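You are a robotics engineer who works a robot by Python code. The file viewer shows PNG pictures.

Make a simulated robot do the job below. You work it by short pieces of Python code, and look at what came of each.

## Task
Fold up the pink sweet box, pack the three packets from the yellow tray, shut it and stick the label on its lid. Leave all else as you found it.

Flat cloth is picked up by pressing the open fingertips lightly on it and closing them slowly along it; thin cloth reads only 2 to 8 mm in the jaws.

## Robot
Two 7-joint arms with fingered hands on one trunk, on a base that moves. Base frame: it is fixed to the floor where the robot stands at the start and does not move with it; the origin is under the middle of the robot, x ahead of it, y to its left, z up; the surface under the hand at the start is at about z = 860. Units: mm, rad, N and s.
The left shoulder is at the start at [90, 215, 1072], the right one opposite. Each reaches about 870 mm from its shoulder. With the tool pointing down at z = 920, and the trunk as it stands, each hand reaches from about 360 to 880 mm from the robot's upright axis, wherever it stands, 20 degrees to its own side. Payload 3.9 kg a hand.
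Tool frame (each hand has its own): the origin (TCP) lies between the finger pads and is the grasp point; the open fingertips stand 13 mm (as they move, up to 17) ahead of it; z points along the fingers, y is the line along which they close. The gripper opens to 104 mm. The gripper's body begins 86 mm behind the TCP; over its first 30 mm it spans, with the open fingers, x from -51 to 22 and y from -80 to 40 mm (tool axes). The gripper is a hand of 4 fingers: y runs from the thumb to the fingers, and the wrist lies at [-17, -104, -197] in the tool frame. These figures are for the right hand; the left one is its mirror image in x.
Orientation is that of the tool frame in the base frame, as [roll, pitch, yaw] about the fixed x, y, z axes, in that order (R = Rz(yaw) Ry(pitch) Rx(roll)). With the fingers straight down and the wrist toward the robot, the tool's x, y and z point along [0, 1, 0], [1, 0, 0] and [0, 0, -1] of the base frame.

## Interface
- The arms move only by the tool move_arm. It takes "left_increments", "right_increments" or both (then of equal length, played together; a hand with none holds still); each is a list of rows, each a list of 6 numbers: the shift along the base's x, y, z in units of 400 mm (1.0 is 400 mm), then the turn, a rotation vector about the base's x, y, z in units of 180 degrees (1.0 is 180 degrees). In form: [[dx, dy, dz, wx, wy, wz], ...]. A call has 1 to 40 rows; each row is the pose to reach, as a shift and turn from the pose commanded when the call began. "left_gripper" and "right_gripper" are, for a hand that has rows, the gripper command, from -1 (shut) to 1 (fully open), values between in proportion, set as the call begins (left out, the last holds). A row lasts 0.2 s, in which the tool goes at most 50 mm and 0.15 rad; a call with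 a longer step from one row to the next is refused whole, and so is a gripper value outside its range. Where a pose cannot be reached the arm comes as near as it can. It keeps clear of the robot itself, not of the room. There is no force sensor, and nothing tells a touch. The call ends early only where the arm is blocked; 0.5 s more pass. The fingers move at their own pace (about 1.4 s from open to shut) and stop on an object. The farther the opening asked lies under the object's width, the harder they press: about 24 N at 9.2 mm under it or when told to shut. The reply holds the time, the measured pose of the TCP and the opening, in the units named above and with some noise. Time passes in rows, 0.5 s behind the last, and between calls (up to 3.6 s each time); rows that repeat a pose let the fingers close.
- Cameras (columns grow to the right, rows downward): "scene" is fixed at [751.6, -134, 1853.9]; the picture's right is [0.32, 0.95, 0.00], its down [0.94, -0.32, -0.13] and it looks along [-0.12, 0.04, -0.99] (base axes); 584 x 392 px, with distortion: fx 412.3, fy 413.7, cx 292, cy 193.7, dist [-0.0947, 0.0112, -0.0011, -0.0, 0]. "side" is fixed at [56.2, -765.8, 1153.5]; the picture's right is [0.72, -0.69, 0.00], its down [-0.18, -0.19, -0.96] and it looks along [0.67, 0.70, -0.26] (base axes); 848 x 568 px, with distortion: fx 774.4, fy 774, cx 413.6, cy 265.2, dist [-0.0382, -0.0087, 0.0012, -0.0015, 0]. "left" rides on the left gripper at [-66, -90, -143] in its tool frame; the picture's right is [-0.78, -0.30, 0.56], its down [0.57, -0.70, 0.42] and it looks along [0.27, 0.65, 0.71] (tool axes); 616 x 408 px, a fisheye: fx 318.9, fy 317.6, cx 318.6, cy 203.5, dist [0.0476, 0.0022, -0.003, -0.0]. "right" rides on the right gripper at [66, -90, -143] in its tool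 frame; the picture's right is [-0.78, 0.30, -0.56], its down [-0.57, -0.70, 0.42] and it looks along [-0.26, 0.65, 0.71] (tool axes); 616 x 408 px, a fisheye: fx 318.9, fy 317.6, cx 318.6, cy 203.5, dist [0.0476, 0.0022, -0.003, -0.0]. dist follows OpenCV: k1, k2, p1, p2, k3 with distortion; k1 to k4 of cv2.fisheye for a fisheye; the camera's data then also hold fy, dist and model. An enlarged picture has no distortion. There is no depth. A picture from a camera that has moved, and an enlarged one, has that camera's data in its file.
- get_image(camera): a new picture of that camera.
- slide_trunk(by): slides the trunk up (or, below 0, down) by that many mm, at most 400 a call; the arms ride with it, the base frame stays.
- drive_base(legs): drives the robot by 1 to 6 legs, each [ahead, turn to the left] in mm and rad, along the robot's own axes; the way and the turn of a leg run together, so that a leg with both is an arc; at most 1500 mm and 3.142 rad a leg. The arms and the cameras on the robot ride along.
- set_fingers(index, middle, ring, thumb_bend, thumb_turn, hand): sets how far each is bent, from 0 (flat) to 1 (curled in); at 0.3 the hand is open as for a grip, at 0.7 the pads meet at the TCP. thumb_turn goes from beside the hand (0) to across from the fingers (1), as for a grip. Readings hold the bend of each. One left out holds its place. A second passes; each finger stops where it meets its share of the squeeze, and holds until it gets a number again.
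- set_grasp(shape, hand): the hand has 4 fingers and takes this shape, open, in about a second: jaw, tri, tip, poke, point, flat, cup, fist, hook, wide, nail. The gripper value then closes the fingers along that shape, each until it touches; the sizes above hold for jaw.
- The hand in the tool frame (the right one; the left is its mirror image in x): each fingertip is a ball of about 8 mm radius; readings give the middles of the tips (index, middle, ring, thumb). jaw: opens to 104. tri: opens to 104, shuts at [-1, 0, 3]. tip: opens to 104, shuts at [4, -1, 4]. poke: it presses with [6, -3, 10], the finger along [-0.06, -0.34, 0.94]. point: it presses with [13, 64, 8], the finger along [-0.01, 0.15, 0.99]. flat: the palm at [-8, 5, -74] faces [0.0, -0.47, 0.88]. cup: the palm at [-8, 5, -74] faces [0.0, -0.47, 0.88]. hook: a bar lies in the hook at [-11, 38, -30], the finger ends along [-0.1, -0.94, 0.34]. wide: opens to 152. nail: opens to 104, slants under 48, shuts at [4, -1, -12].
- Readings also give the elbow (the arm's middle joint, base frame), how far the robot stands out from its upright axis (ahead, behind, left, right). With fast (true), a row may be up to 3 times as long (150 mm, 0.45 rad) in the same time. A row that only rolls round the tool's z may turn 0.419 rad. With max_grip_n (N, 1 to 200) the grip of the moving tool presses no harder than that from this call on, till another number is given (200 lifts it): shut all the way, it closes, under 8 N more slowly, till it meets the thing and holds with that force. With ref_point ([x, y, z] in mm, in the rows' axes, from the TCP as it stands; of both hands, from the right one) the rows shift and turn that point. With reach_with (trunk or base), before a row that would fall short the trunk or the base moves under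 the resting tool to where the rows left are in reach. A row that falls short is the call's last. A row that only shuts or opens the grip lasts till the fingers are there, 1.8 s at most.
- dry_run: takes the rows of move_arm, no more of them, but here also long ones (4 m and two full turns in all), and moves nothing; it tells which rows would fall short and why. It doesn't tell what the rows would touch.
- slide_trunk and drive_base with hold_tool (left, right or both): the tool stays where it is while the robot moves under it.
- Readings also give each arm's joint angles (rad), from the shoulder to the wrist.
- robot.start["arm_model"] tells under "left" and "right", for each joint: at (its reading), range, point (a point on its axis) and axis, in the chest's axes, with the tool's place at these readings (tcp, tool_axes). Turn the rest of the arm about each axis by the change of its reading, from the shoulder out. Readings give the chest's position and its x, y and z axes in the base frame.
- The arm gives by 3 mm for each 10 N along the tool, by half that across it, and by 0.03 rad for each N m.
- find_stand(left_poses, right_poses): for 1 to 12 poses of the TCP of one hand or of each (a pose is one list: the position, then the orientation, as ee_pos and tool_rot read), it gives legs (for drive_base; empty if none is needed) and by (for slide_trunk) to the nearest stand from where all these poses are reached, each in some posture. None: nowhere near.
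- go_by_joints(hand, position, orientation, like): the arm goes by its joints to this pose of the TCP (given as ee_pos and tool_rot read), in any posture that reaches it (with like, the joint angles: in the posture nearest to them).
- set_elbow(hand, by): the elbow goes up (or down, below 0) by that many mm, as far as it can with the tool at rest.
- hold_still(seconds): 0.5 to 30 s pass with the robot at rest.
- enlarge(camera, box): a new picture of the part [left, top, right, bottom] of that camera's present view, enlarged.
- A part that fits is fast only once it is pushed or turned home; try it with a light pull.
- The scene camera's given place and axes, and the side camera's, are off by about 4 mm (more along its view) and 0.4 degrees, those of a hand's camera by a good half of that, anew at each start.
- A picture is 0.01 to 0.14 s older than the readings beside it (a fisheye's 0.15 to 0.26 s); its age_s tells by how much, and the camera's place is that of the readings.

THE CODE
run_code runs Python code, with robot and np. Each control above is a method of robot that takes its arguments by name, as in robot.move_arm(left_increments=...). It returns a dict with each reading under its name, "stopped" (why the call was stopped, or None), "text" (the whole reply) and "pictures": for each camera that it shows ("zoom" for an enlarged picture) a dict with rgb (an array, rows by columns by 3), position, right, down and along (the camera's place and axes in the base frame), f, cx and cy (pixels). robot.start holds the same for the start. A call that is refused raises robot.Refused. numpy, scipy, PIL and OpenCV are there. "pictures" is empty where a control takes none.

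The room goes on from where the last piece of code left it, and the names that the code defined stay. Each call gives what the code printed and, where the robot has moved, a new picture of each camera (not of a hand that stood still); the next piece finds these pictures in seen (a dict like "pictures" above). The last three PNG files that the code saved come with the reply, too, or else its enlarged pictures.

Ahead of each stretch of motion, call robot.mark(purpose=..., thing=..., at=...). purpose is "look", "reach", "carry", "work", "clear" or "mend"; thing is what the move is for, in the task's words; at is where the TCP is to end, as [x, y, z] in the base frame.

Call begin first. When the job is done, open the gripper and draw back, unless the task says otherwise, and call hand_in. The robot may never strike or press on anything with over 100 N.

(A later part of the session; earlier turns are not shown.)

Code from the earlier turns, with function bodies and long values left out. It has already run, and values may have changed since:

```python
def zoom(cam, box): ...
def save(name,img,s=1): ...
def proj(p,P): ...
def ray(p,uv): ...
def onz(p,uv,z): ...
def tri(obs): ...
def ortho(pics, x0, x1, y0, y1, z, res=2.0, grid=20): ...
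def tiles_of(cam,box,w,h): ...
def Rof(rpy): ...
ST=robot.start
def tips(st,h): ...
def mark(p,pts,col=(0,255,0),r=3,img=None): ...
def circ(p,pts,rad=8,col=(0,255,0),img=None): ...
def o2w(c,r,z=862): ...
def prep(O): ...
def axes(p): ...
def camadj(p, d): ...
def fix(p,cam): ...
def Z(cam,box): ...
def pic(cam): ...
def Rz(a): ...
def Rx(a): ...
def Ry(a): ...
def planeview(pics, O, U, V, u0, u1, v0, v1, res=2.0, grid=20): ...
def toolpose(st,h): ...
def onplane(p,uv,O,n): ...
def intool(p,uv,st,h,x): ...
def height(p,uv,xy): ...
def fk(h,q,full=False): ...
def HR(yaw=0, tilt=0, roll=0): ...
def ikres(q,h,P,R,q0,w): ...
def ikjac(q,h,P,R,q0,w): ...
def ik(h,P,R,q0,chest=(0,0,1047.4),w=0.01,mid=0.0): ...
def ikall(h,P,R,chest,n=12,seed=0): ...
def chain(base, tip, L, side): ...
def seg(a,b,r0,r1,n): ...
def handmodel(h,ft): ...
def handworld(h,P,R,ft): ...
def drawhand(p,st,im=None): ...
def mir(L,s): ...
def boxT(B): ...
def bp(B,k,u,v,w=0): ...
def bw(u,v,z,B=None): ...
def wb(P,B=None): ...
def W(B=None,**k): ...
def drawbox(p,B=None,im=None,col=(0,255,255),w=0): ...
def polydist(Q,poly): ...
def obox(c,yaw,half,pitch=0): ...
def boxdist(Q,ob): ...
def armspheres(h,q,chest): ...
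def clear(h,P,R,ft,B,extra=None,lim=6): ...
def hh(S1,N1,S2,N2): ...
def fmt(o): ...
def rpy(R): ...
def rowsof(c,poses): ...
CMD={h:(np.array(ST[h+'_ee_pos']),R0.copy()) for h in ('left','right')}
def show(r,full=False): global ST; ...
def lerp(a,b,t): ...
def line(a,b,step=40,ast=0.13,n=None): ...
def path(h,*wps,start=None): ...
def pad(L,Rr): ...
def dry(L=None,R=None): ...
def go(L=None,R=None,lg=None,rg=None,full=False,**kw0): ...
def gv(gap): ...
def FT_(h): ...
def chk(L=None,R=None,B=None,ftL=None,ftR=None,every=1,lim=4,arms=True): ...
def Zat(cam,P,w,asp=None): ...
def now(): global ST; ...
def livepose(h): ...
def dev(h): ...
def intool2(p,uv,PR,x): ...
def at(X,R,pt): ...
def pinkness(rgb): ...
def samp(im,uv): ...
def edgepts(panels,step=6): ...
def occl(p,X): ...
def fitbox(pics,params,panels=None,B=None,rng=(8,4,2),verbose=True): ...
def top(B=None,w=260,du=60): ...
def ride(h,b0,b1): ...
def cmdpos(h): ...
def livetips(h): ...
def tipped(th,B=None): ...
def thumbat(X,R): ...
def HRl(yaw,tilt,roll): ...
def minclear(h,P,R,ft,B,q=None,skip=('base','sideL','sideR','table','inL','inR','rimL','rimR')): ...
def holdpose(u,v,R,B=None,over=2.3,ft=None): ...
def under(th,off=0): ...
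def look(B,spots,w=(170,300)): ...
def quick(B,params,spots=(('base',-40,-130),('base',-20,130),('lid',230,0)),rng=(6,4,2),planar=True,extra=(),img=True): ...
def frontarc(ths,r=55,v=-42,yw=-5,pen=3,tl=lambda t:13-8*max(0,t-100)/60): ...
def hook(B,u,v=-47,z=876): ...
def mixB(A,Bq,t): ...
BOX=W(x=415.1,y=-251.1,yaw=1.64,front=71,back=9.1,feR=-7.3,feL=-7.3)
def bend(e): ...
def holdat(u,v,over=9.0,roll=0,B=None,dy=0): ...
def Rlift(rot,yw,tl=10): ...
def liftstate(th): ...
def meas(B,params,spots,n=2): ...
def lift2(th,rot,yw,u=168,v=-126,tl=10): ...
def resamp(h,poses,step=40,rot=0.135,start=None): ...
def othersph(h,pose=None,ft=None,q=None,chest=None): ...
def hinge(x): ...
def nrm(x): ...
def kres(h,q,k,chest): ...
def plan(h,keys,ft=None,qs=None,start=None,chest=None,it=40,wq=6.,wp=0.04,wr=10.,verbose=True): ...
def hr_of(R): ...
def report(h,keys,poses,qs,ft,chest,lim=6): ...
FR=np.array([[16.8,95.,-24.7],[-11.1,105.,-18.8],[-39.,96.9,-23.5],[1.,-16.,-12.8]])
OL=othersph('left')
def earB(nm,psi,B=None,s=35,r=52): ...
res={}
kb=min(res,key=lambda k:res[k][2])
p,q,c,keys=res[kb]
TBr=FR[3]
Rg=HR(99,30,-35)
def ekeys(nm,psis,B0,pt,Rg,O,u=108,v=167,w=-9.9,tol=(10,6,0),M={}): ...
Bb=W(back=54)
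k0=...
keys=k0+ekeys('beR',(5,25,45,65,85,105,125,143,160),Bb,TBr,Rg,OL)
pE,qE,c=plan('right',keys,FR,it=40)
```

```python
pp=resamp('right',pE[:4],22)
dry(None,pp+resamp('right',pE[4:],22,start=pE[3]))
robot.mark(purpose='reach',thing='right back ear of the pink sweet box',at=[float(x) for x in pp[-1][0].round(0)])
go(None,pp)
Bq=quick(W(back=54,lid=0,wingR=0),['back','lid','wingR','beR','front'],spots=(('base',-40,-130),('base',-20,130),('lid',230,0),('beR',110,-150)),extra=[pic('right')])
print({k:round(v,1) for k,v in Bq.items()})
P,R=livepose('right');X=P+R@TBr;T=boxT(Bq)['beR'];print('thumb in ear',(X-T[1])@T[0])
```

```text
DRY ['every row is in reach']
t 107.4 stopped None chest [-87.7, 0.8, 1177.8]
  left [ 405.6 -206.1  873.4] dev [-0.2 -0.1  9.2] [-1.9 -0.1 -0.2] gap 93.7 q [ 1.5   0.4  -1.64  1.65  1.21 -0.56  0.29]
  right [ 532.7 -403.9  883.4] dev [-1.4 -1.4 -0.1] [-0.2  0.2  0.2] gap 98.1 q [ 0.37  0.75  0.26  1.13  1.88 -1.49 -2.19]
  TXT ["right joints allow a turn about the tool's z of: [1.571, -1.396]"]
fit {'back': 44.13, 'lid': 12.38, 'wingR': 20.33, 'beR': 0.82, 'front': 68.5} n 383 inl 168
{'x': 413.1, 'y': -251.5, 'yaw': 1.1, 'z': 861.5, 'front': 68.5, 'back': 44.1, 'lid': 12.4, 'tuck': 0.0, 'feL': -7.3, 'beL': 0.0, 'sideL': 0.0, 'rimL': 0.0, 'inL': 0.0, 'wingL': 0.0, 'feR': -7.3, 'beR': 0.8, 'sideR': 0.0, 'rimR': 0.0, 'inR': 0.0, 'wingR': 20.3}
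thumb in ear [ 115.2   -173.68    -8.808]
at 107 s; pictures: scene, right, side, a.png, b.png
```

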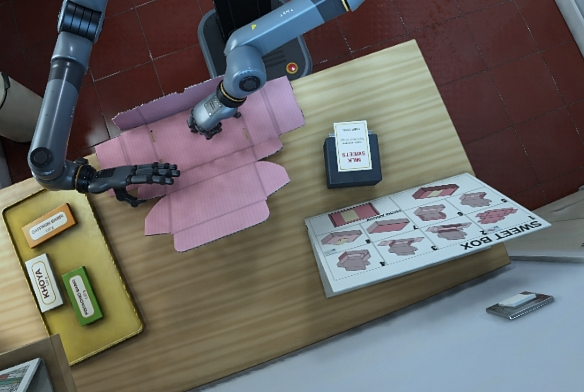

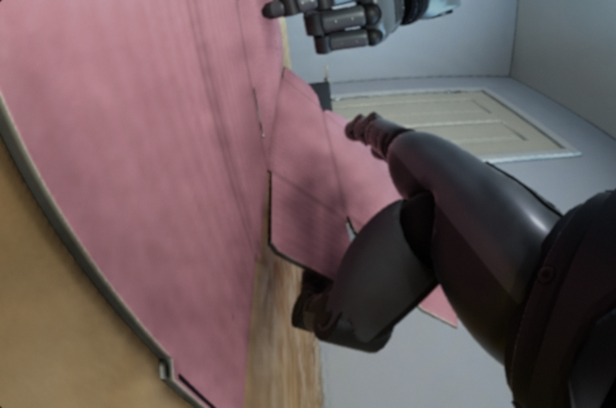

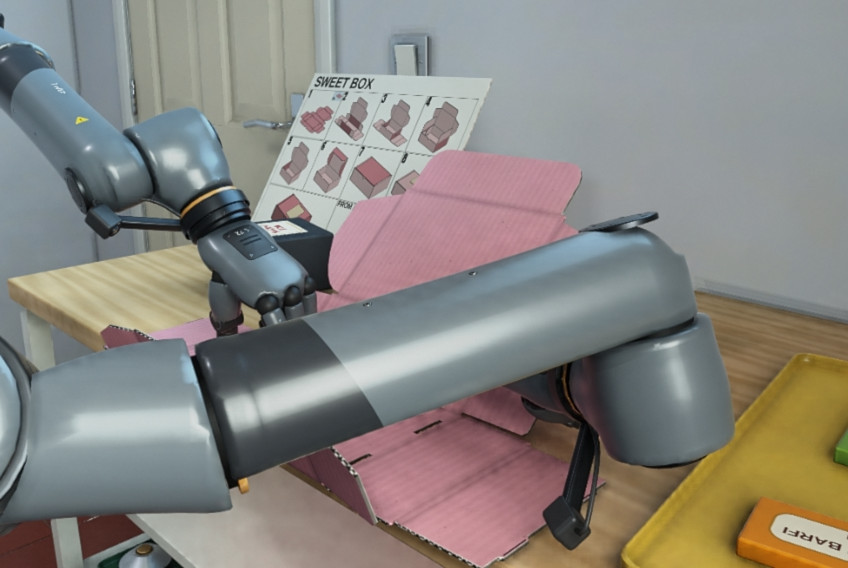

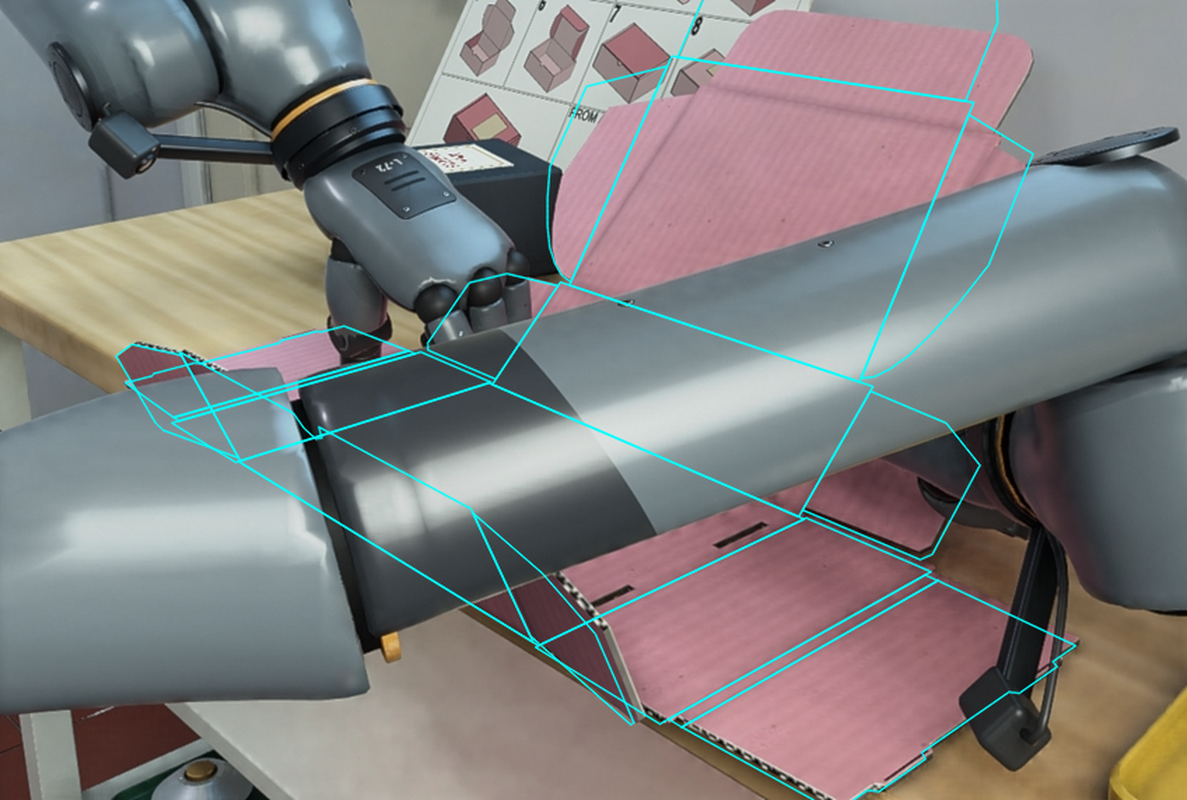

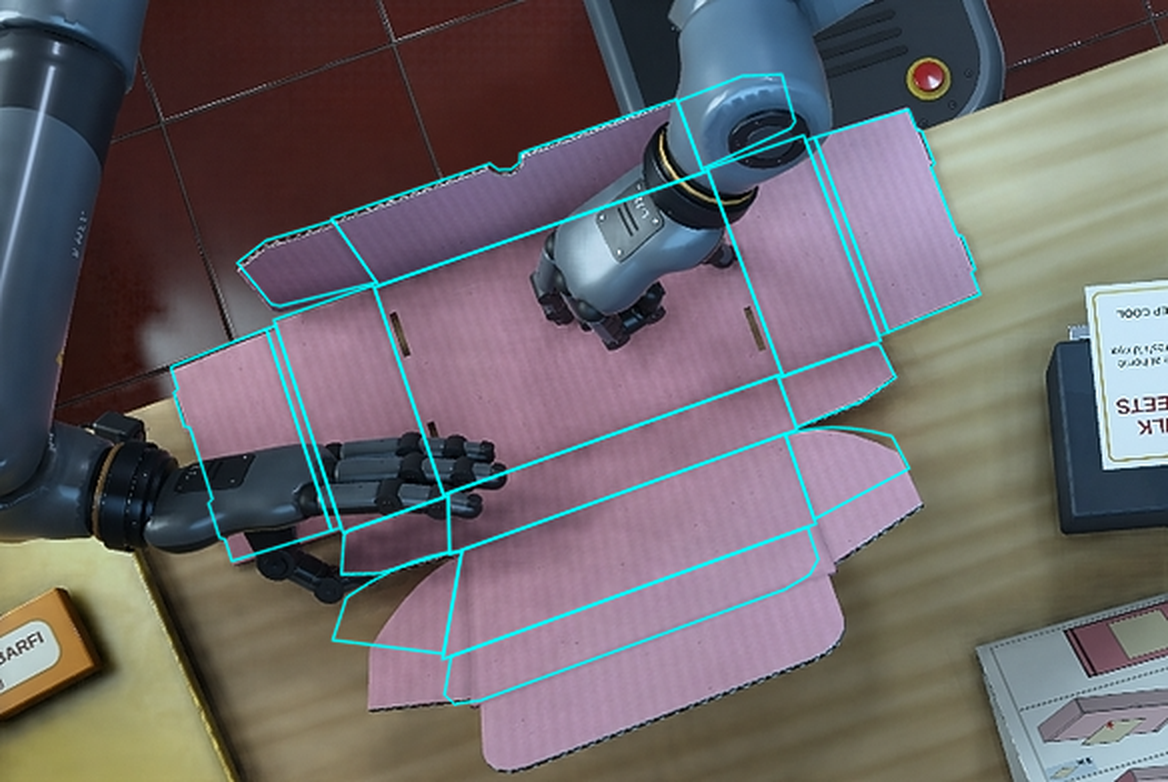

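```python
Bq=quick(W(back=42,lid=-1,wingR=0),['back','lid','wingR','beR','front'],spots=(('base',-40,-130),('base',-20,130),('lid',230,0),('beR',110,-150)),extra=[pic('right')])
print({k:round(v,1) for k,v in Bq.items()})
P,R=livepose('right');X=P+R@TBr;T=boxT(Bq)['beR'];print('thumb in ear',(X-T[1])@T[0],X)
save('c.png',drawbox(Zat('right',bp(Bq,'beR',110,-150),330),Bq),1.2)
```

```text
fit {'back': 45.01, 'lid': -1.9, 'wingR': -2.28, 'beR': 0.99, 'front': 67.59} n 592 inl 353
{'x': 413.9, 'y': -251.4, 'yaw': 1.3, 'z': 861.5, 'front': 67.6, 'back': 45.0, 'lid': -1.9, 'tuck': 0.0, 'feL': -7.3, 'beL': 0.0, 'sideL': 0.0, 'rimL': 0.0, 'inL': 0.0, 'wingL': 0.0, 'feR': -7.3, 'beR': 1.0, 'sideR': 0.0, 'rimR': 0.0, 'inR': 0.0, 'wingR': -2.3}
thumb in ear [ 114.19  -174.083   -8.753] [ 525.621 -423.16   884.479]
at 107 s; pictures: a.png, b.png, c.png
```

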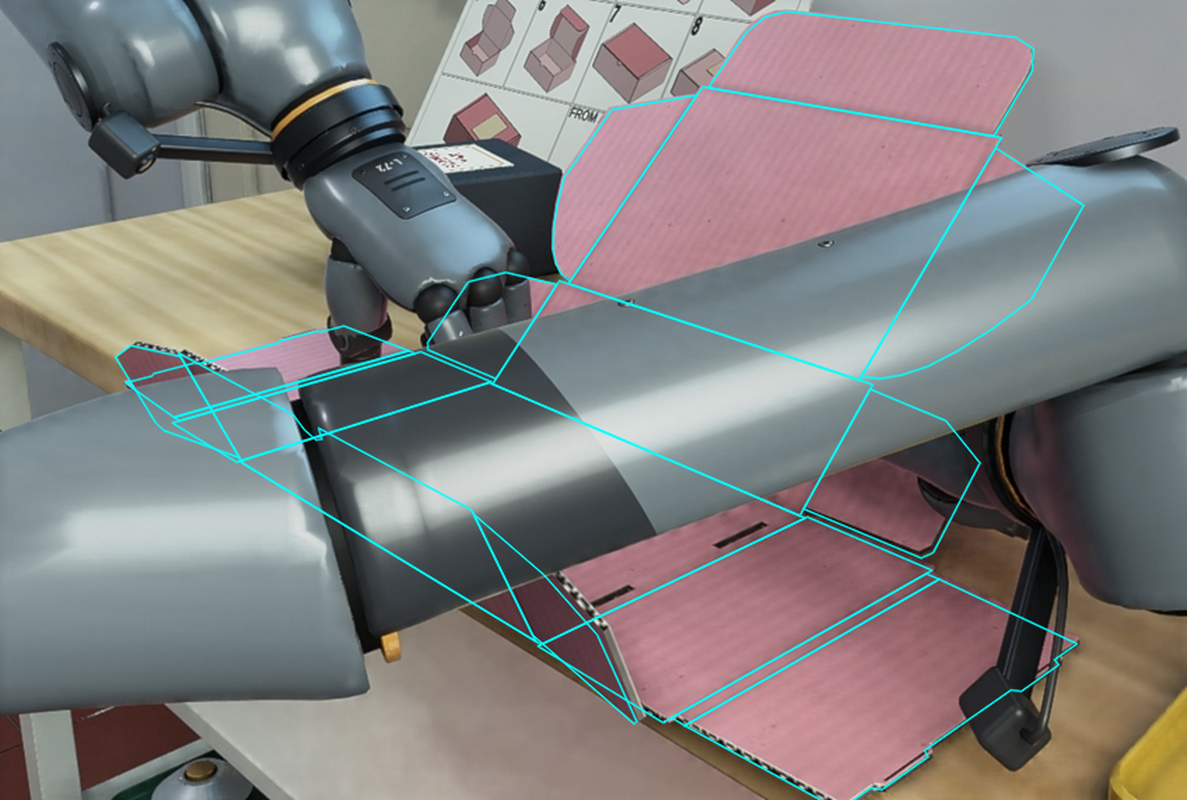

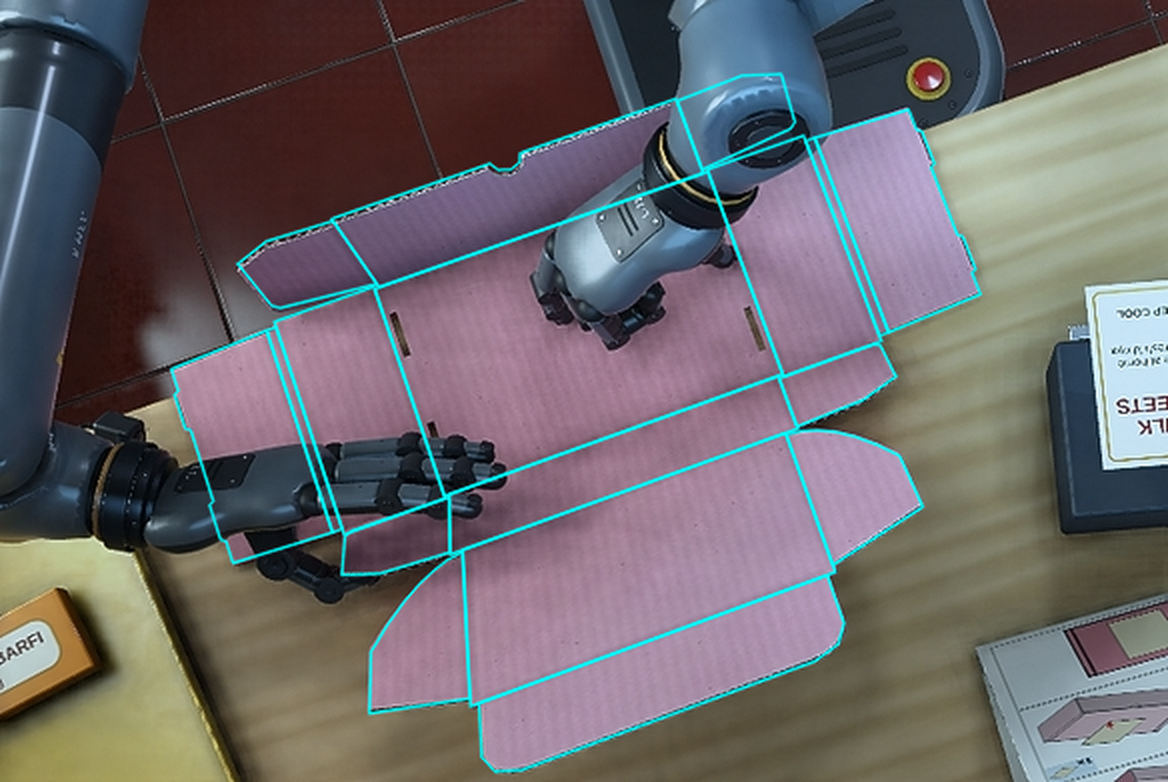

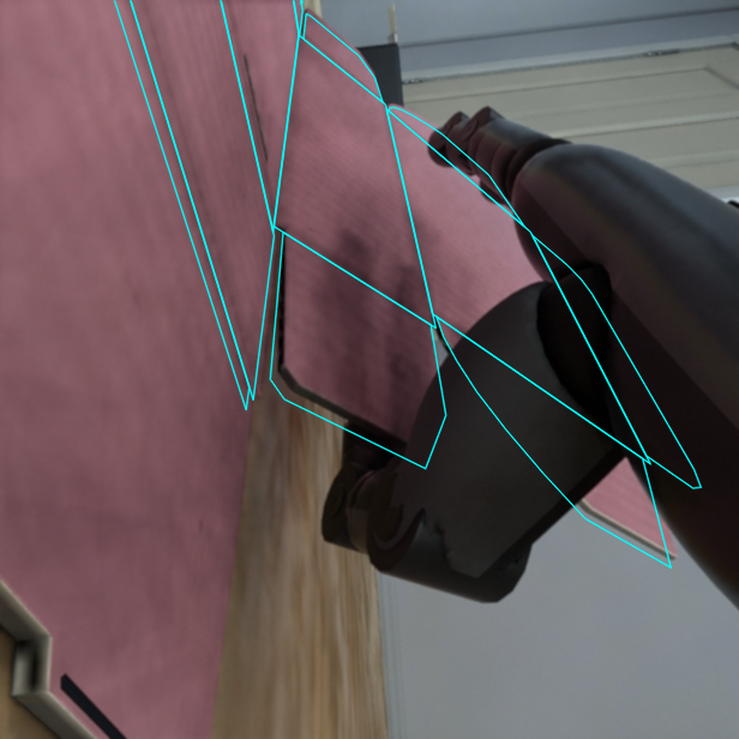

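```python
BOX.update(x=414.2,y=-251.4,yaw=1.35,front=67.6,back=44.3,lid=-1.5,wingR=0)
Rg=HR(100,28,-42)
keys=ekeys('beR',(12,28,45,65,85,105,125,143,158),BOX,TBr,Rg,OL,u=110,v=168,tol=(6,5,0))
pE,qE,c=plan('right',keys,FR,it=40)
print([round(k['B']['back']) for k in keys])
pp=resamp('right',pE,20);print(len(pp));dry(None,pp)
```

```text
cost 7.7
0 beR12 [ 523. -399.  888.] [100.  24. -48.]  beR[ 110. -168.  -10.] | thumbtip/beR:-0 thumb/beR:0  q [ 0.3  0.7  0.3  1.2  1.9 -1.5 -2.1]
1 beR28 [ 511. -396.  899.] [101.  25. -47.]  beR[ 110. -168.  -10.] | thumbtip/beR:0 thumb/beR:2  q [ 0.3  0.8  0.3  1.2  1.9 -1.5 -2.1]
2 beR45 [ 499. -389.  909.] [101.  26. -46.]  beR[ 110. -168.  -10.] | thumbtip/beR:-0 thumb/beR:4  q [ 0.3  0.8  0.3  1.3  1.9 -1.5 -2. ]
3 beR65 [ 490. -375.  919.] [101.  28. -45.]  beR[ 110. -167.  -10.] | thumbtip/beR:0 thumb/beR:5  q [ 0.2  0.8  0.3  1.4  2.  -1.5 -2. ]
4 beR85 [ 485. -358.  925.] [101.  29. -44.]  beR[ 110. -167.  -10.] | thumbtip/beR:-0  q [ 0.2  0.8  0.3  1.5  2.  -1.5 -1.9]
5 beR105 [ 487. -339.  927.] [101.  31. -43.]  beR[ 110. -167.  -10.] | thumbtip/beR:-0 thumb/beR:6  q [ 0.2  0.7  0.3  1.5  2.  -1.5 -1.9]
6 beR125 [ 494. -321.  924.] [100.  32. -42.]  beR[ 110. -167.  -10.] | thumbtip/beR:0 thumb/beR:5 HH21 q [ 0.2  0.7  0.3  1.5  2.  -1.4 -1.8]
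7 beR143 [ 504. -306.  917.] [ 99.  33. -41.]  beR[ 111. -167.  -10.] | thumbtip/beR:0 thumb/beR:3 HH18 q [ 0.2  0.7  0.2  1.5  2.  -1.4 -1.8]
8 beR158 [ 511. -296.  907.] [ 98.  34. -41.]  beR[ 110. -168.  -10.] | thumbtip/beR:0 thumb/beR:1 HH18 q [ 0.2  0.7  0.2  1.5  1.9 -1.4 -1.8]
[46, 47, 48, 47, 45, 42, 38, 34, 32]
8
DRY ['every row is in reach']
at 107 s; pictures: scene, side
```

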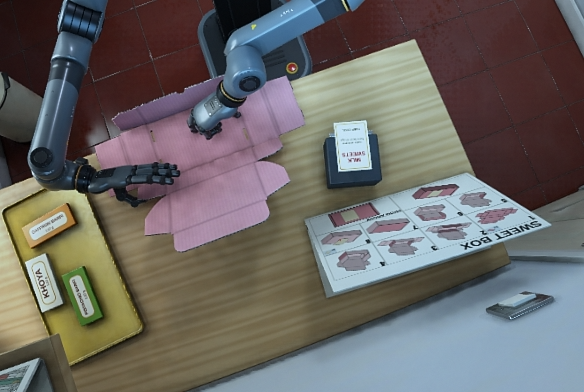

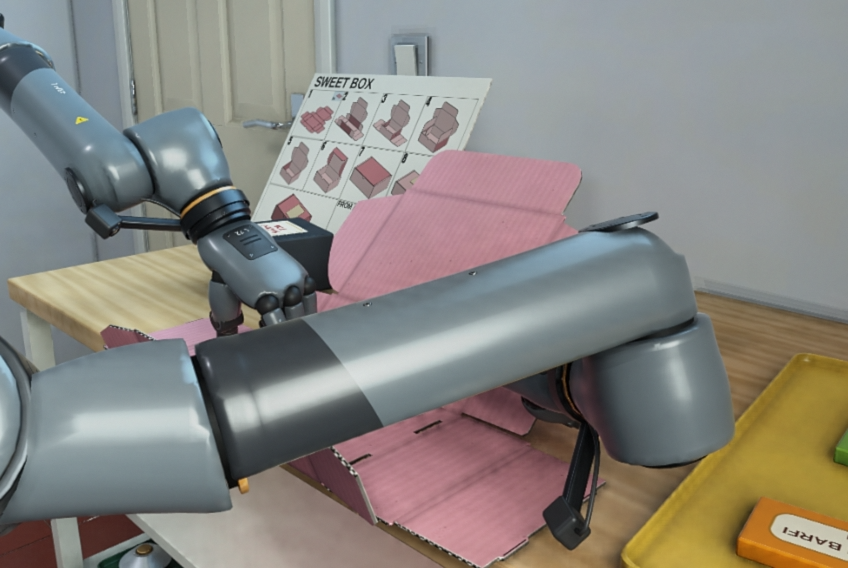

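```python
pp=resamp('right',pE[:7],18)
robot.mark(purpose='work',thing='right back ear of the pink sweet box',at=[float(x) for x in pE[-1][0].round(0)])
go(None,pp)
def state(B,params,spots,h='right',rng=(8,5,3,2),at_=None,planar=False,w=330):
    ps=look(B,spots)+([pic(h)] if h else [])
    if planar: B=fitbox(look(B,(('base',-40,-130),('base',-20,130))),['x','y','yaw'],B=B,panels=planar,rng=(8,4,2),verbose=False)
    B=fitbox(ps,params,B=B,rng=rng)
    c=bp(B,*(at_ or spots[0]))
    save('a.png',drawbox(Zat('side',c,w),B),1.2);save('b.png',drawbox(Zat('scene',c,w*0.55),B),1.6)
    if h: save('c.png',drawbox(Zat(h,c,360),B),1.2)
    return B
Bq=state(keys[6]['B'],['back','beR'],(('beR',110,-150),('lid',230,0)))
P,R=livepose('right');X=P+R@TBr;T=boxT(Bq)['beR'];print('thumb in ear',(X-T[1])@T[0],livetips('right')[3])
```

```text
t 109.2 stopped None chest [-87.8, 0.7, 1177.6]
  left [ 405.6 -206.2  873.4] dev [-0.2 -0.2  9.2] [-1.9 -0.1 -0.2] gap 93.7 q [ 1.5   0.4  -1.64  1.65  1.21 -0.56  0.29]
  right [ 492.1 -319.9  923.1] dev [-1.9  0.6 -1. ] [-0.   0.1  0.1] gap 98.1 q [ 0.2   0.72  0.25  1.52  1.98 -1.42 -1.84]
  TXT ["right joints allow a turn about the tool's z of: [1.222, -1.745]"]
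fit {'back': 43.93, 'beR': 131.3} n 453 inl 179
thumb in ear [ 112.677 -163.448  -12.889] [  1.047 -15.895 -12.726]
at 109 s; pictures: scene, right, side, a.png, b.png, c.png
```

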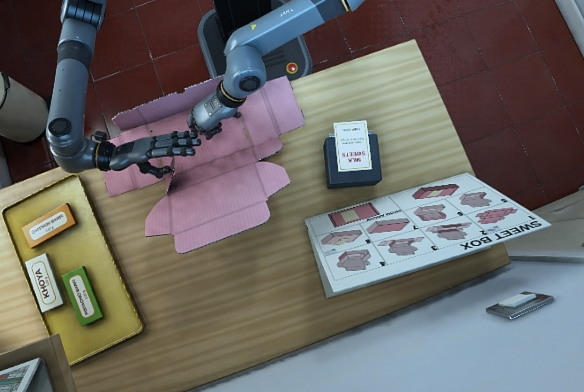

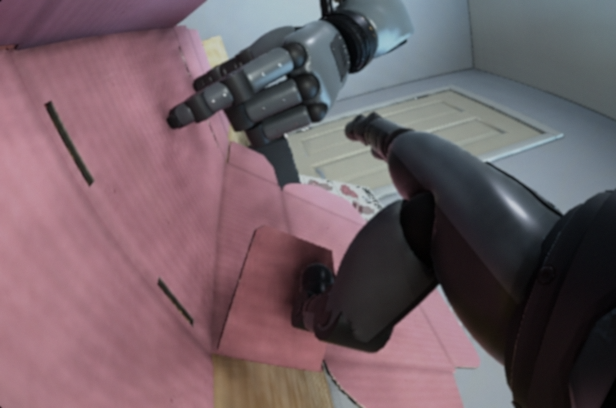

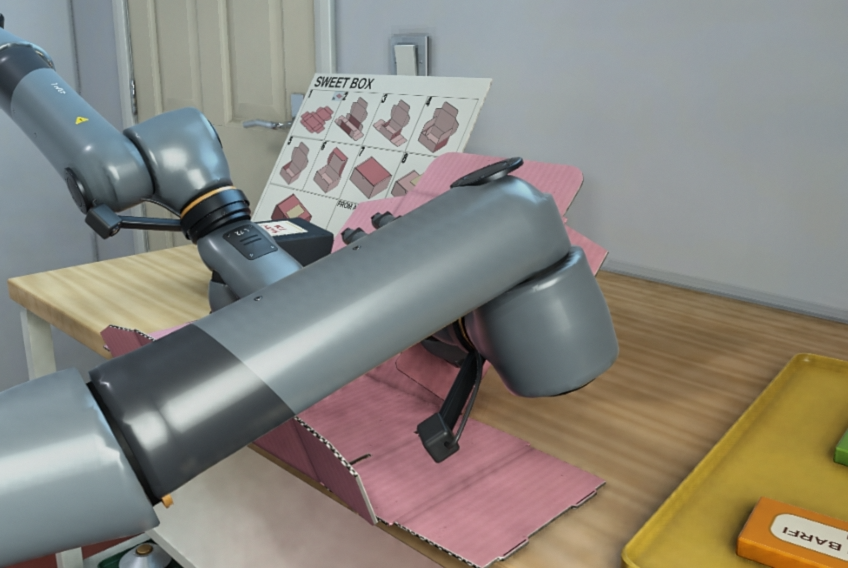

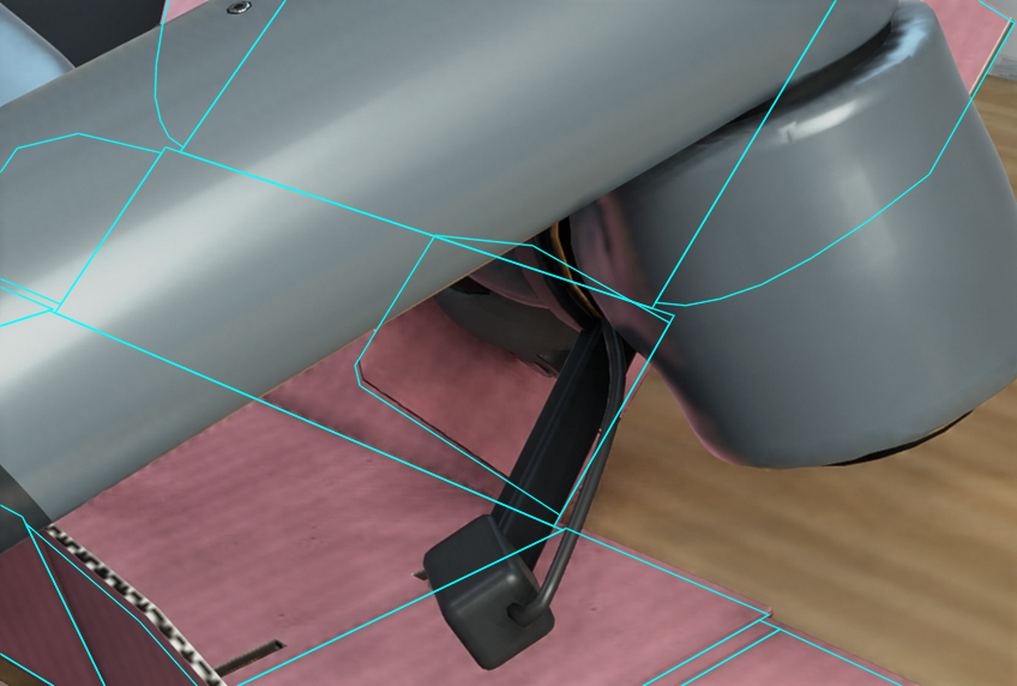

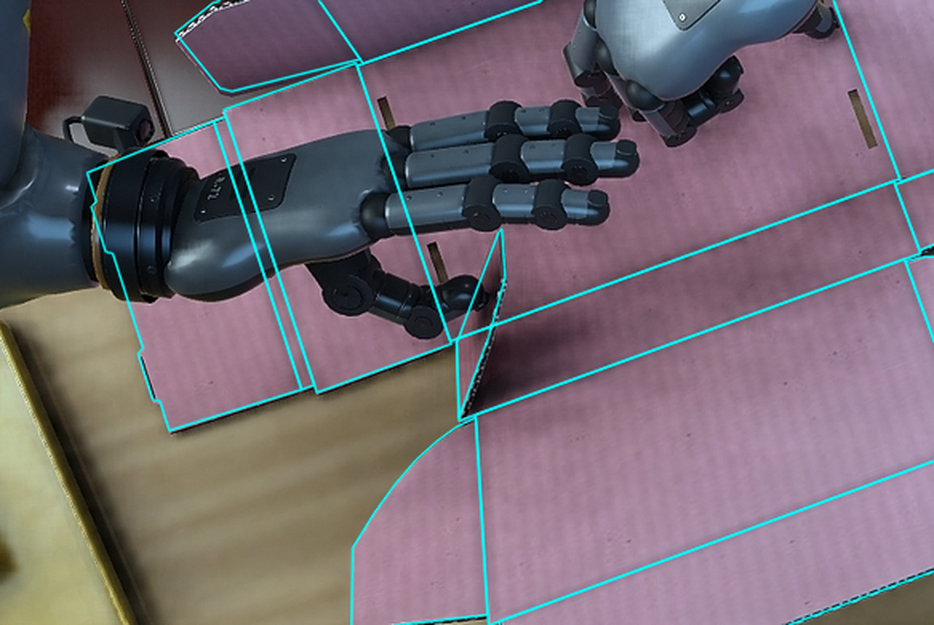

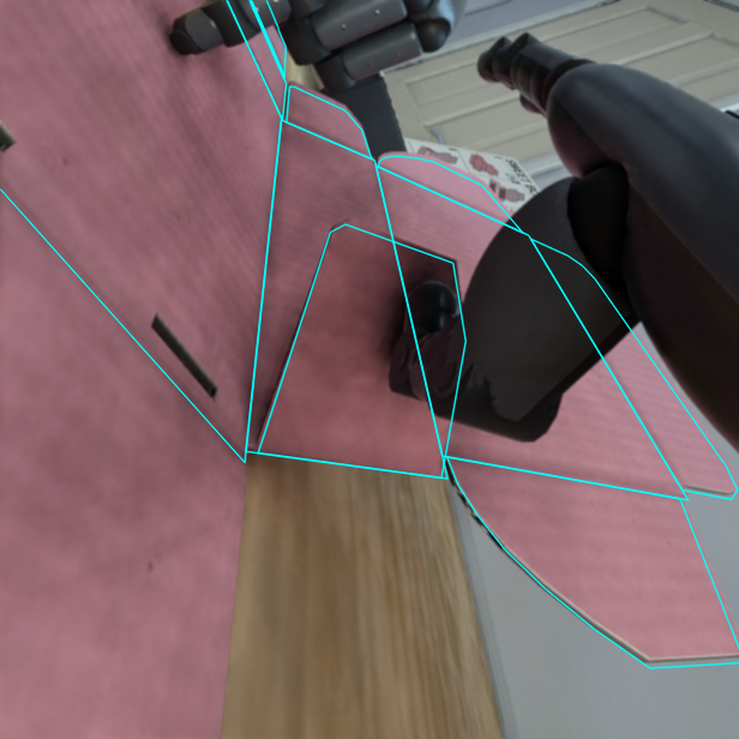

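```python
def earB(nm,psi,B=None,s=35,r=52):
    B=B or BOX;wall='back' if nm[0]=='b' else 'front';e=psi if psi<10 else 10+.44*(psi-10)
    return W(B,**{nm:psi,wall:B[wall]+0.25*3.6*max(e,0)/r*np.cos(np.radians(psi))*s/13})
keys=ekeys('beR',(143,156),BOX,TBr,CMD['right'][1],OL,u=112,v=164,w=-12,tol=(4,3,0))
pE,qE,c=plan('right',keys,FR,it=40)
go(None,resamp('right',pE,12))
Bq=state(keys[-1]['B'],['back','beR'],(('beR',110,-150),('lid',230,0)))
P,R=livepose('right');X=P+R@TBr;T=boxT(Bq)['beR'];print('thumb in ear',(X-T[1])@T[0],livetips('right')[3])
```

```text
cost 0.8
0 beR143 [ 499. -311.  918.] [ 99.  34. -41.]  beR[ 113. -163.  -12.] | thumbtip/beR:2 thumb/beR:5 HH18 q [ 0.2  0.7  0.2  1.5  2.  -1.4 -1.8]
1 beR156 [ 505. -302.  912.] [ 98.  35. -41.]  beR[ 113. -163.  -12.] | thumbtip/beR:2 thumb/beR:4 HH18 q [ 0.2  0.7  0.2  1.5  2.  -1.4 -1.8]
t 110.1 stopped None chest [-87.8, 0.8, 1177.5]
  left [ 405.6 -206.1  873.4] dev [-0.2 -0.1  9.2] [-1.9 -0.1 -0.2] gap 93.7 q [ 1.5   0.4  -1.64  1.65  1.21 -0.56  0.29]
  right [ 503.6 -301.   912.7] dev [-1.5  1.5  0.5] [-0.4 -0.3  0.1] gap 98.0 q [ 0.22  0.68  0.22  1.49  1.96 -1.38 -1.82]
  TXT ["right joints allow a turn about the tool's z of: [1.222, -1.745]"]
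fit {'back': 41.26, 'beR': 158.03} n 465 inl 219
thumb in ear [ 113.045 -163.329  -14.003] [  0.378 -15.851 -13.002]
at 110 s; pictures: scene, right, side, a.png, b.png, c.png
```

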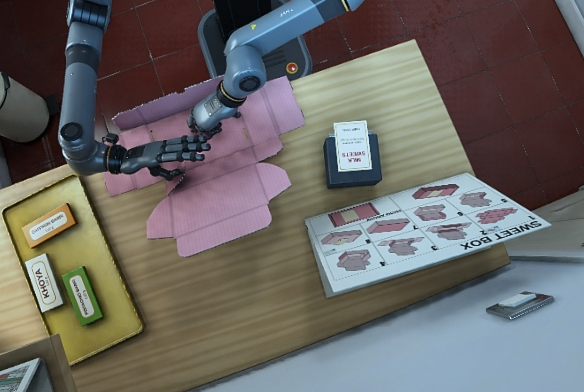

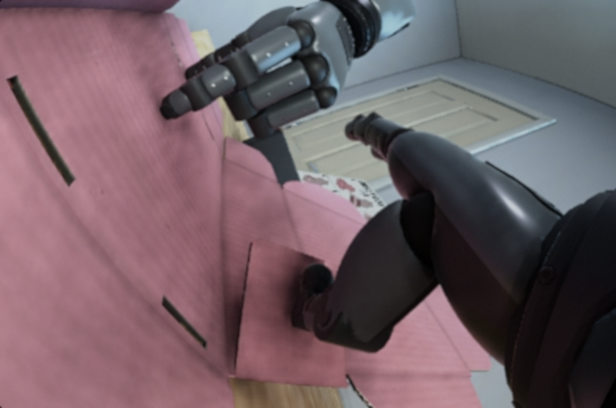

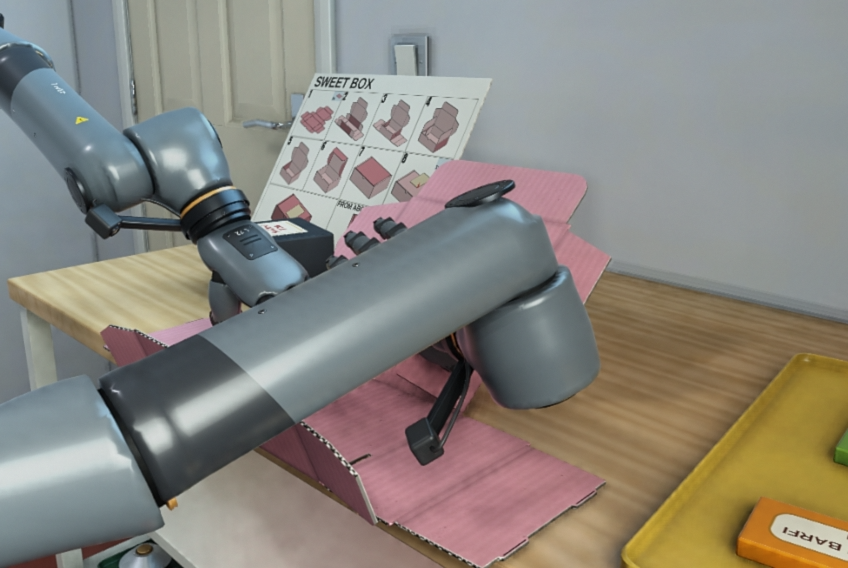

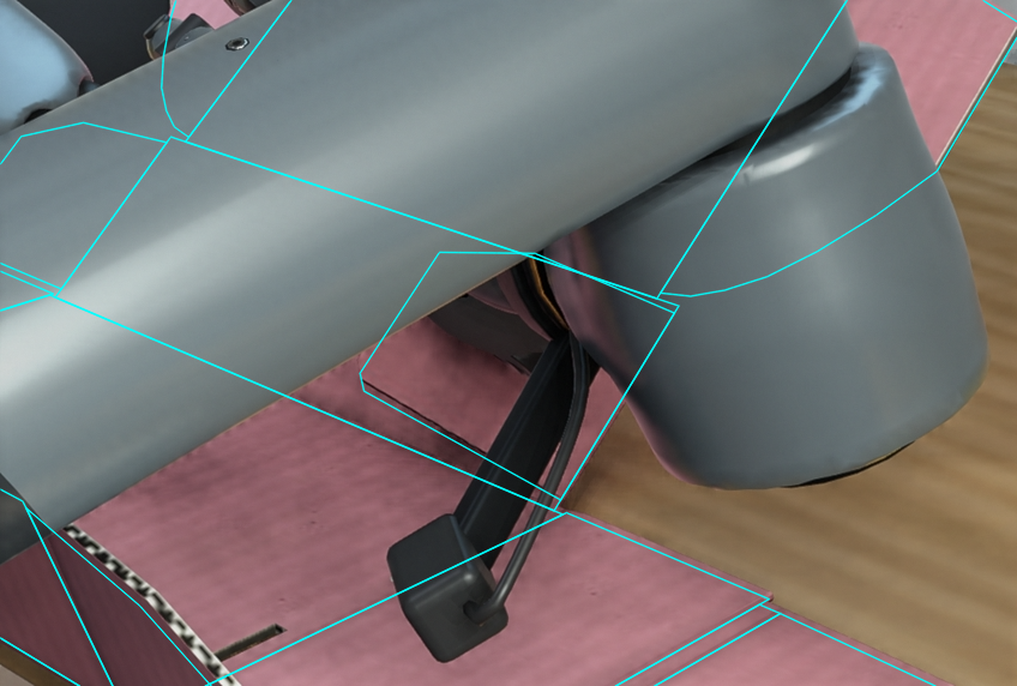

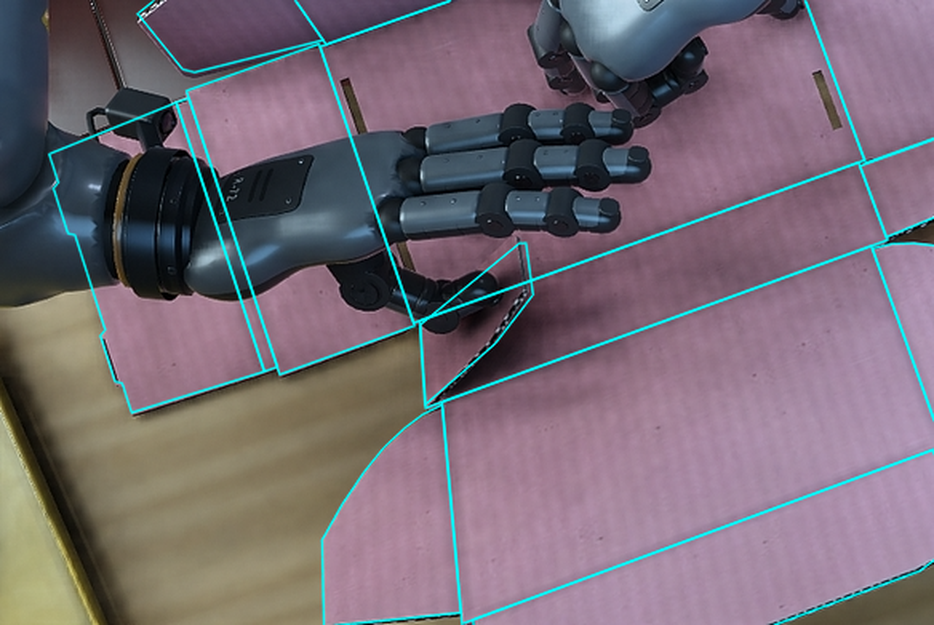

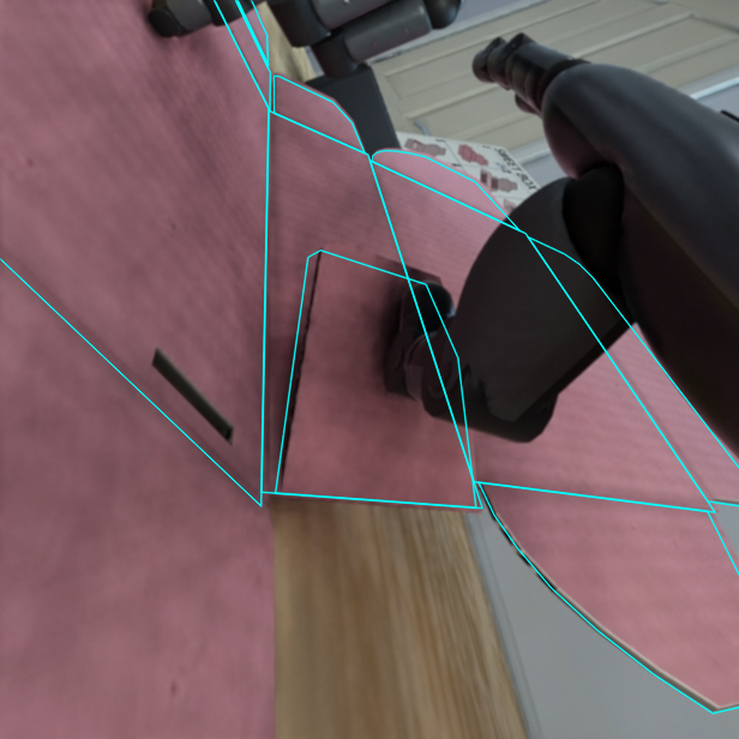

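```python
BOX.update(back=43.5,beR=78)
res={}
for yw,tl,ro in ((90,35,-20),(90,35,0),(70,35,0),(60,40,-10),(100,40,10),(45,30,0),(80,50,-20)):
    Rg=HR(yw,tl,ro);keys=ekeys('feR',(-7,20,50,80,110,135,155),BOX,TBr,Rg,OL,u=108,v=166,w=-11,tol=(8,6,0))
    p,q,c=plan('right',keys,FR,start=False,it=40,verbose=False);res[yw,tl,ro]=(p,q,c,keys);print(yw,tl,ro,round(c,1),hr_of(p[0][1]),hr_of(p[-1][1]))
kb=min(res,key=lambda k:res[k][2]);p,q,c,keys=res[kb];print(kb);report('right',keys,p,q,FR,ST['chest position'])
```

```text
90 35 -20 7.8 [ 87.  36. -19.] [ 93.  39. -21.]
90 35 0 7.9 [80. 41.  3.] [85. 43.  2.]
70 35 0 7.8 [72. 38. -1.] [78. 42. -3.]
60 40 -10 7.9 [ 76.  35. -17.] [ 85.  39. -20.]
100 40 10 13.2 [85. 35. 16.] [111.  39.   2.]
45 30 0 12.1 [56. 28. -1.] [75. 39. -4.]
80 50 -20 7.7 [ 85.  43. -23.] [ 92.  45. -25.]
(80, 50, -20)
0 feR-7 [ 323. -399.  888.] [ 85.  43. -23.]  feR[-108. -166.  -11.] | thumbtip/feR:1 thumb/feR:2  q [-0.2  0.7  0.5  1.6  2.2 -1.6 -1.7]
1 feR20 [ 346. -400.  898.] [ 85.  42. -24.]  feR[-108. -165.  -11.] | thumbtip/feR:1 thumb/feR:5  q [-0.2  0.7  0.5  1.6  2.2 -1.6 -1.7]
2 feR50 [ 369. -388.  908.] [ 86.  42. -25.]  feR[-108. -165.  -11.] | thumbtip/feR:1  q [-0.1  0.7  0.5  1.6  2.2 -1.6 -1.6]
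3 feR80 [ 383. -366.  914.] [ 88.  43. -25.]  feR[-108. -165.  -11.] | thumbtip/feR:1  q [-0.1  0.7  0.5  1.6  2.2 -1.5 -1.6]
4 feR110 [ 384. -339.  916.] [ 89.  44. -26.]  feR[-108. -165.  -11.] | thumbtip/feR:1 thumb/feR:6  q [-0.1  0.7  0.4  1.7  2.2 -1.5 -1.6]
5 feR135 [ 375. -318.  914.] [ 91.  44. -26.]  feR[-108. -165.  -11.] | thumbtip/feR:1 thumb/feR:3  q [-0.1  0.7  0.4  1.8  2.2 -1.5 -1.6]
6 feR155 [ 362. -304.  909.] [ 92.  45. -25.]  feR[-108. -165.  -11.] | thumb/feR:-0 thumbtip/feR:1 thumb/front:5  q [-0.2  0.7  0.4  1.8  2.2 -1.5 -1.6]
at 110 s; pictures: none, as the robot has not moved
```

```python
Rg=HR(88,40,-26)
def free(B,X,pt,Rg,O,tol=(8,8,8),**k): return dict(B=B,touch=[(None,pt,X,tol)],O=O,guess=at(X,Rg,pt),**k)
k1=ekeys('beR',(130,100),W(beR=0),TBr,CMD['right'][1],OL,u=112,v=164,w=-12.5,tol=(5,5,1))
k1+=[free(BOX,bw(45,-160,915),TBr,Rg,OL,(20,15,15)),free(BOX,bw(-20,-195,905),TBr,Rg,OL,(20,15,15)),free(BOX,bw(-75,-205,897),TBr,Rg,OL,(10,15,12),m=7),free(BOX,bw(-108,-190,888),TBr,Rg,OL,(6,10,6),m=6)]
k2=ekeys('feR',(-9,20,50,80,110,135,153),BOX,TBr,Rg,OL,u=108,v=165,w=-12,tol=(6,4,0))
pE,qE,c=plan('right',k1+k2,FR,it=40)
pa=resamp('right',pE[:7],30);pb=resamp('right',pE[7:],18,start=pE[6]);print(len(pa),len(pb));dry(None,pa+pb)
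```

```text
cost 36.7
0 beR130 [ 495. -321.  923.] [ 98.  35. -41.]  beR[ 112. -163.  -12.] | thumbtip/beR:3 HH25 q [ 0.2  0.7  0.3  1.5  2.  -1.4 -1.8]
1 beR100 [ 489. -348.  926.] [ 96.  34. -40.]  beR[ 110. -164.  -13.] | thumbtip/beR:4  q [ 0.2  0.7  0.3  1.5  2.  -1.4 -1.8]
2  [ 467. -390.  916.] [ 93.  34. -38.]  None[ 459. -409.  915.] |   q [ 0.1  0.8  0.4  1.4  2.  -1.5 -1.8]
3  [ 407. -426.  906.] [ 92.  34. -36.]  None[ 399. -445.  905.] |   q [-0.   0.8  0.5  1.5  2.1 -1.6 -1.8]
4  [ 353. -437.  898.] [ 92.  35. -34.]  None[ 346. -456.  897.] |   q [-0.2  0.8  0.6  1.5  2.1 -1.6 -1.8]
5  [ 318. -426.  888.] [ 92.  36. -32.]  None[ 311. -445.  887.] | thumbtip/feR:6  q [-0.3  0.8  0.6  1.6  2.2 -1.7 -1.8]
6 feR-9 [ 319. -399.  886.] [ 94.  37. -32.]  feR[-108. -167.  -12.] | thumb/feR:2 thumbtip/feR:2  q [-0.3  0.7  0.6  1.7  2.2 -1.6 -1.8]
7 feR20 [ 344. -399.  897.] [ 94.  37. -33.]  feR[-108. -164.  -12.] | thumbtip/feR:2 thumb/feR:5  q [-0.2  0.7  0.5  1.6  2.2 -1.6 -1.8]
8 feR50 [ 367. -388.  906.] [ 94.  37. -33.]  feR[-108. -164.  -12.] | thumbtip/feR:2  q [-0.1  0.7  0.5  1.6  2.1 -1.6 -1.8]
9 feR80 [ 381. -367.  913.] [ 95.  37. -34.]  feR[-108. -164.  -12.] | thumbtip/feR:2  q [-0.1  0.7  0.5  1.7  2.1 -1.5 -1.7]
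10 feR110 [ 383. -340.  915.] [ 96.  38. -34.]  feR[-108. -164.  -12.] | thumbtip/feR:2  q [-0.1  0.7  0.4  1.7  2.1 -1.5 -1.7]
11 feR135 [ 374. -319.  913.] [ 98.  39. -34.]  feR[-108. -164.  -12.] | thumbtip/feR:2 thumb/feR:5  q [-0.1  0.7  0.4  1.8  2.1 -1.5 -1.7]
12 feR153 [ 363. -306.  909.] [ 98.  40. -34.]  feR[-108. -164.  -12.] | thumbtip/feR:2 thumb/feR:3  q [-0.2  0.7  0.4  1.8  2.1 -1.5 -1.7]
10 9
DRY ['every row is in reach']
at 110 s; pictures: scene, side
```

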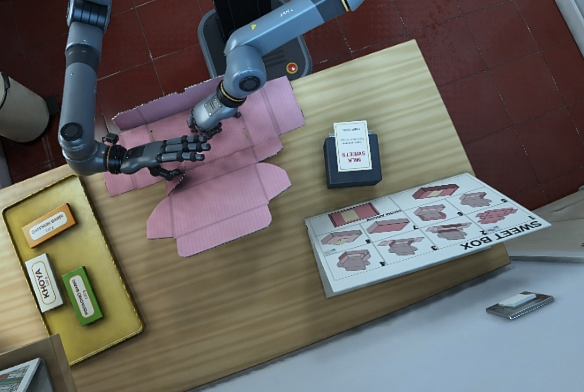

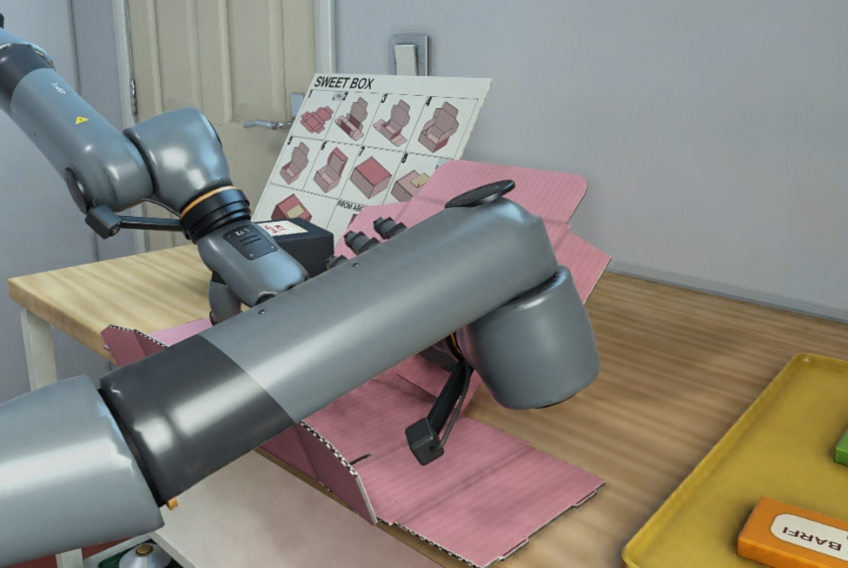

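```python
robot.mark(purpose='reach',thing='right front ear of the pink sweet box',at=[float(x) for x in pa[-1][0].round(0)])
go(None,pa)
Bq=state(BOX,['back','beR','front','feR'],(('feR',-110,-150),('beR',110,-150),('lid',230,0)),at_=('base',0,-130,30),w=420,rng=(14,8,4,2))
P,R=livepose('right');X=P+R@TBr;T=boxT(Bq)['feR'];print('thumb in ear',(X-T[1])@T[0],livetips('right')[3])
```

```text
t 112.7 stopped None chest [-87.7, 1.0, 1176.9]
  left [ 405.6 -206.   873.4] dev [-0.2 -0.   9.2] [-1.9  0.1 -0.2] gap 93.9 q [ 1.5   0.4  -1.64  1.65  1.21 -0.56  0.29]
  right [ 317.8 -397.5  885.8] dev [-1.1  1.7 -0.5] [-0.2 -0.1 -0.2] gap 97.5 q [-0.28  0.73  0.55  1.68  2.18 -1.63 -1.83]
  TXT ["right joints allow a turn about the tool's z of: [1.745, -1.571]"]
fit {'back': 41.23, 'beR': 77.2, 'front': 67.21, 'feR': -4.91} n 668 inl 359
thumb in ear [-107.085 -164.857  -17.576] [  1.281 -16.19  -13.397]
at 113 s; pictures: scene, right, side, a.png, b.png, c.png
```

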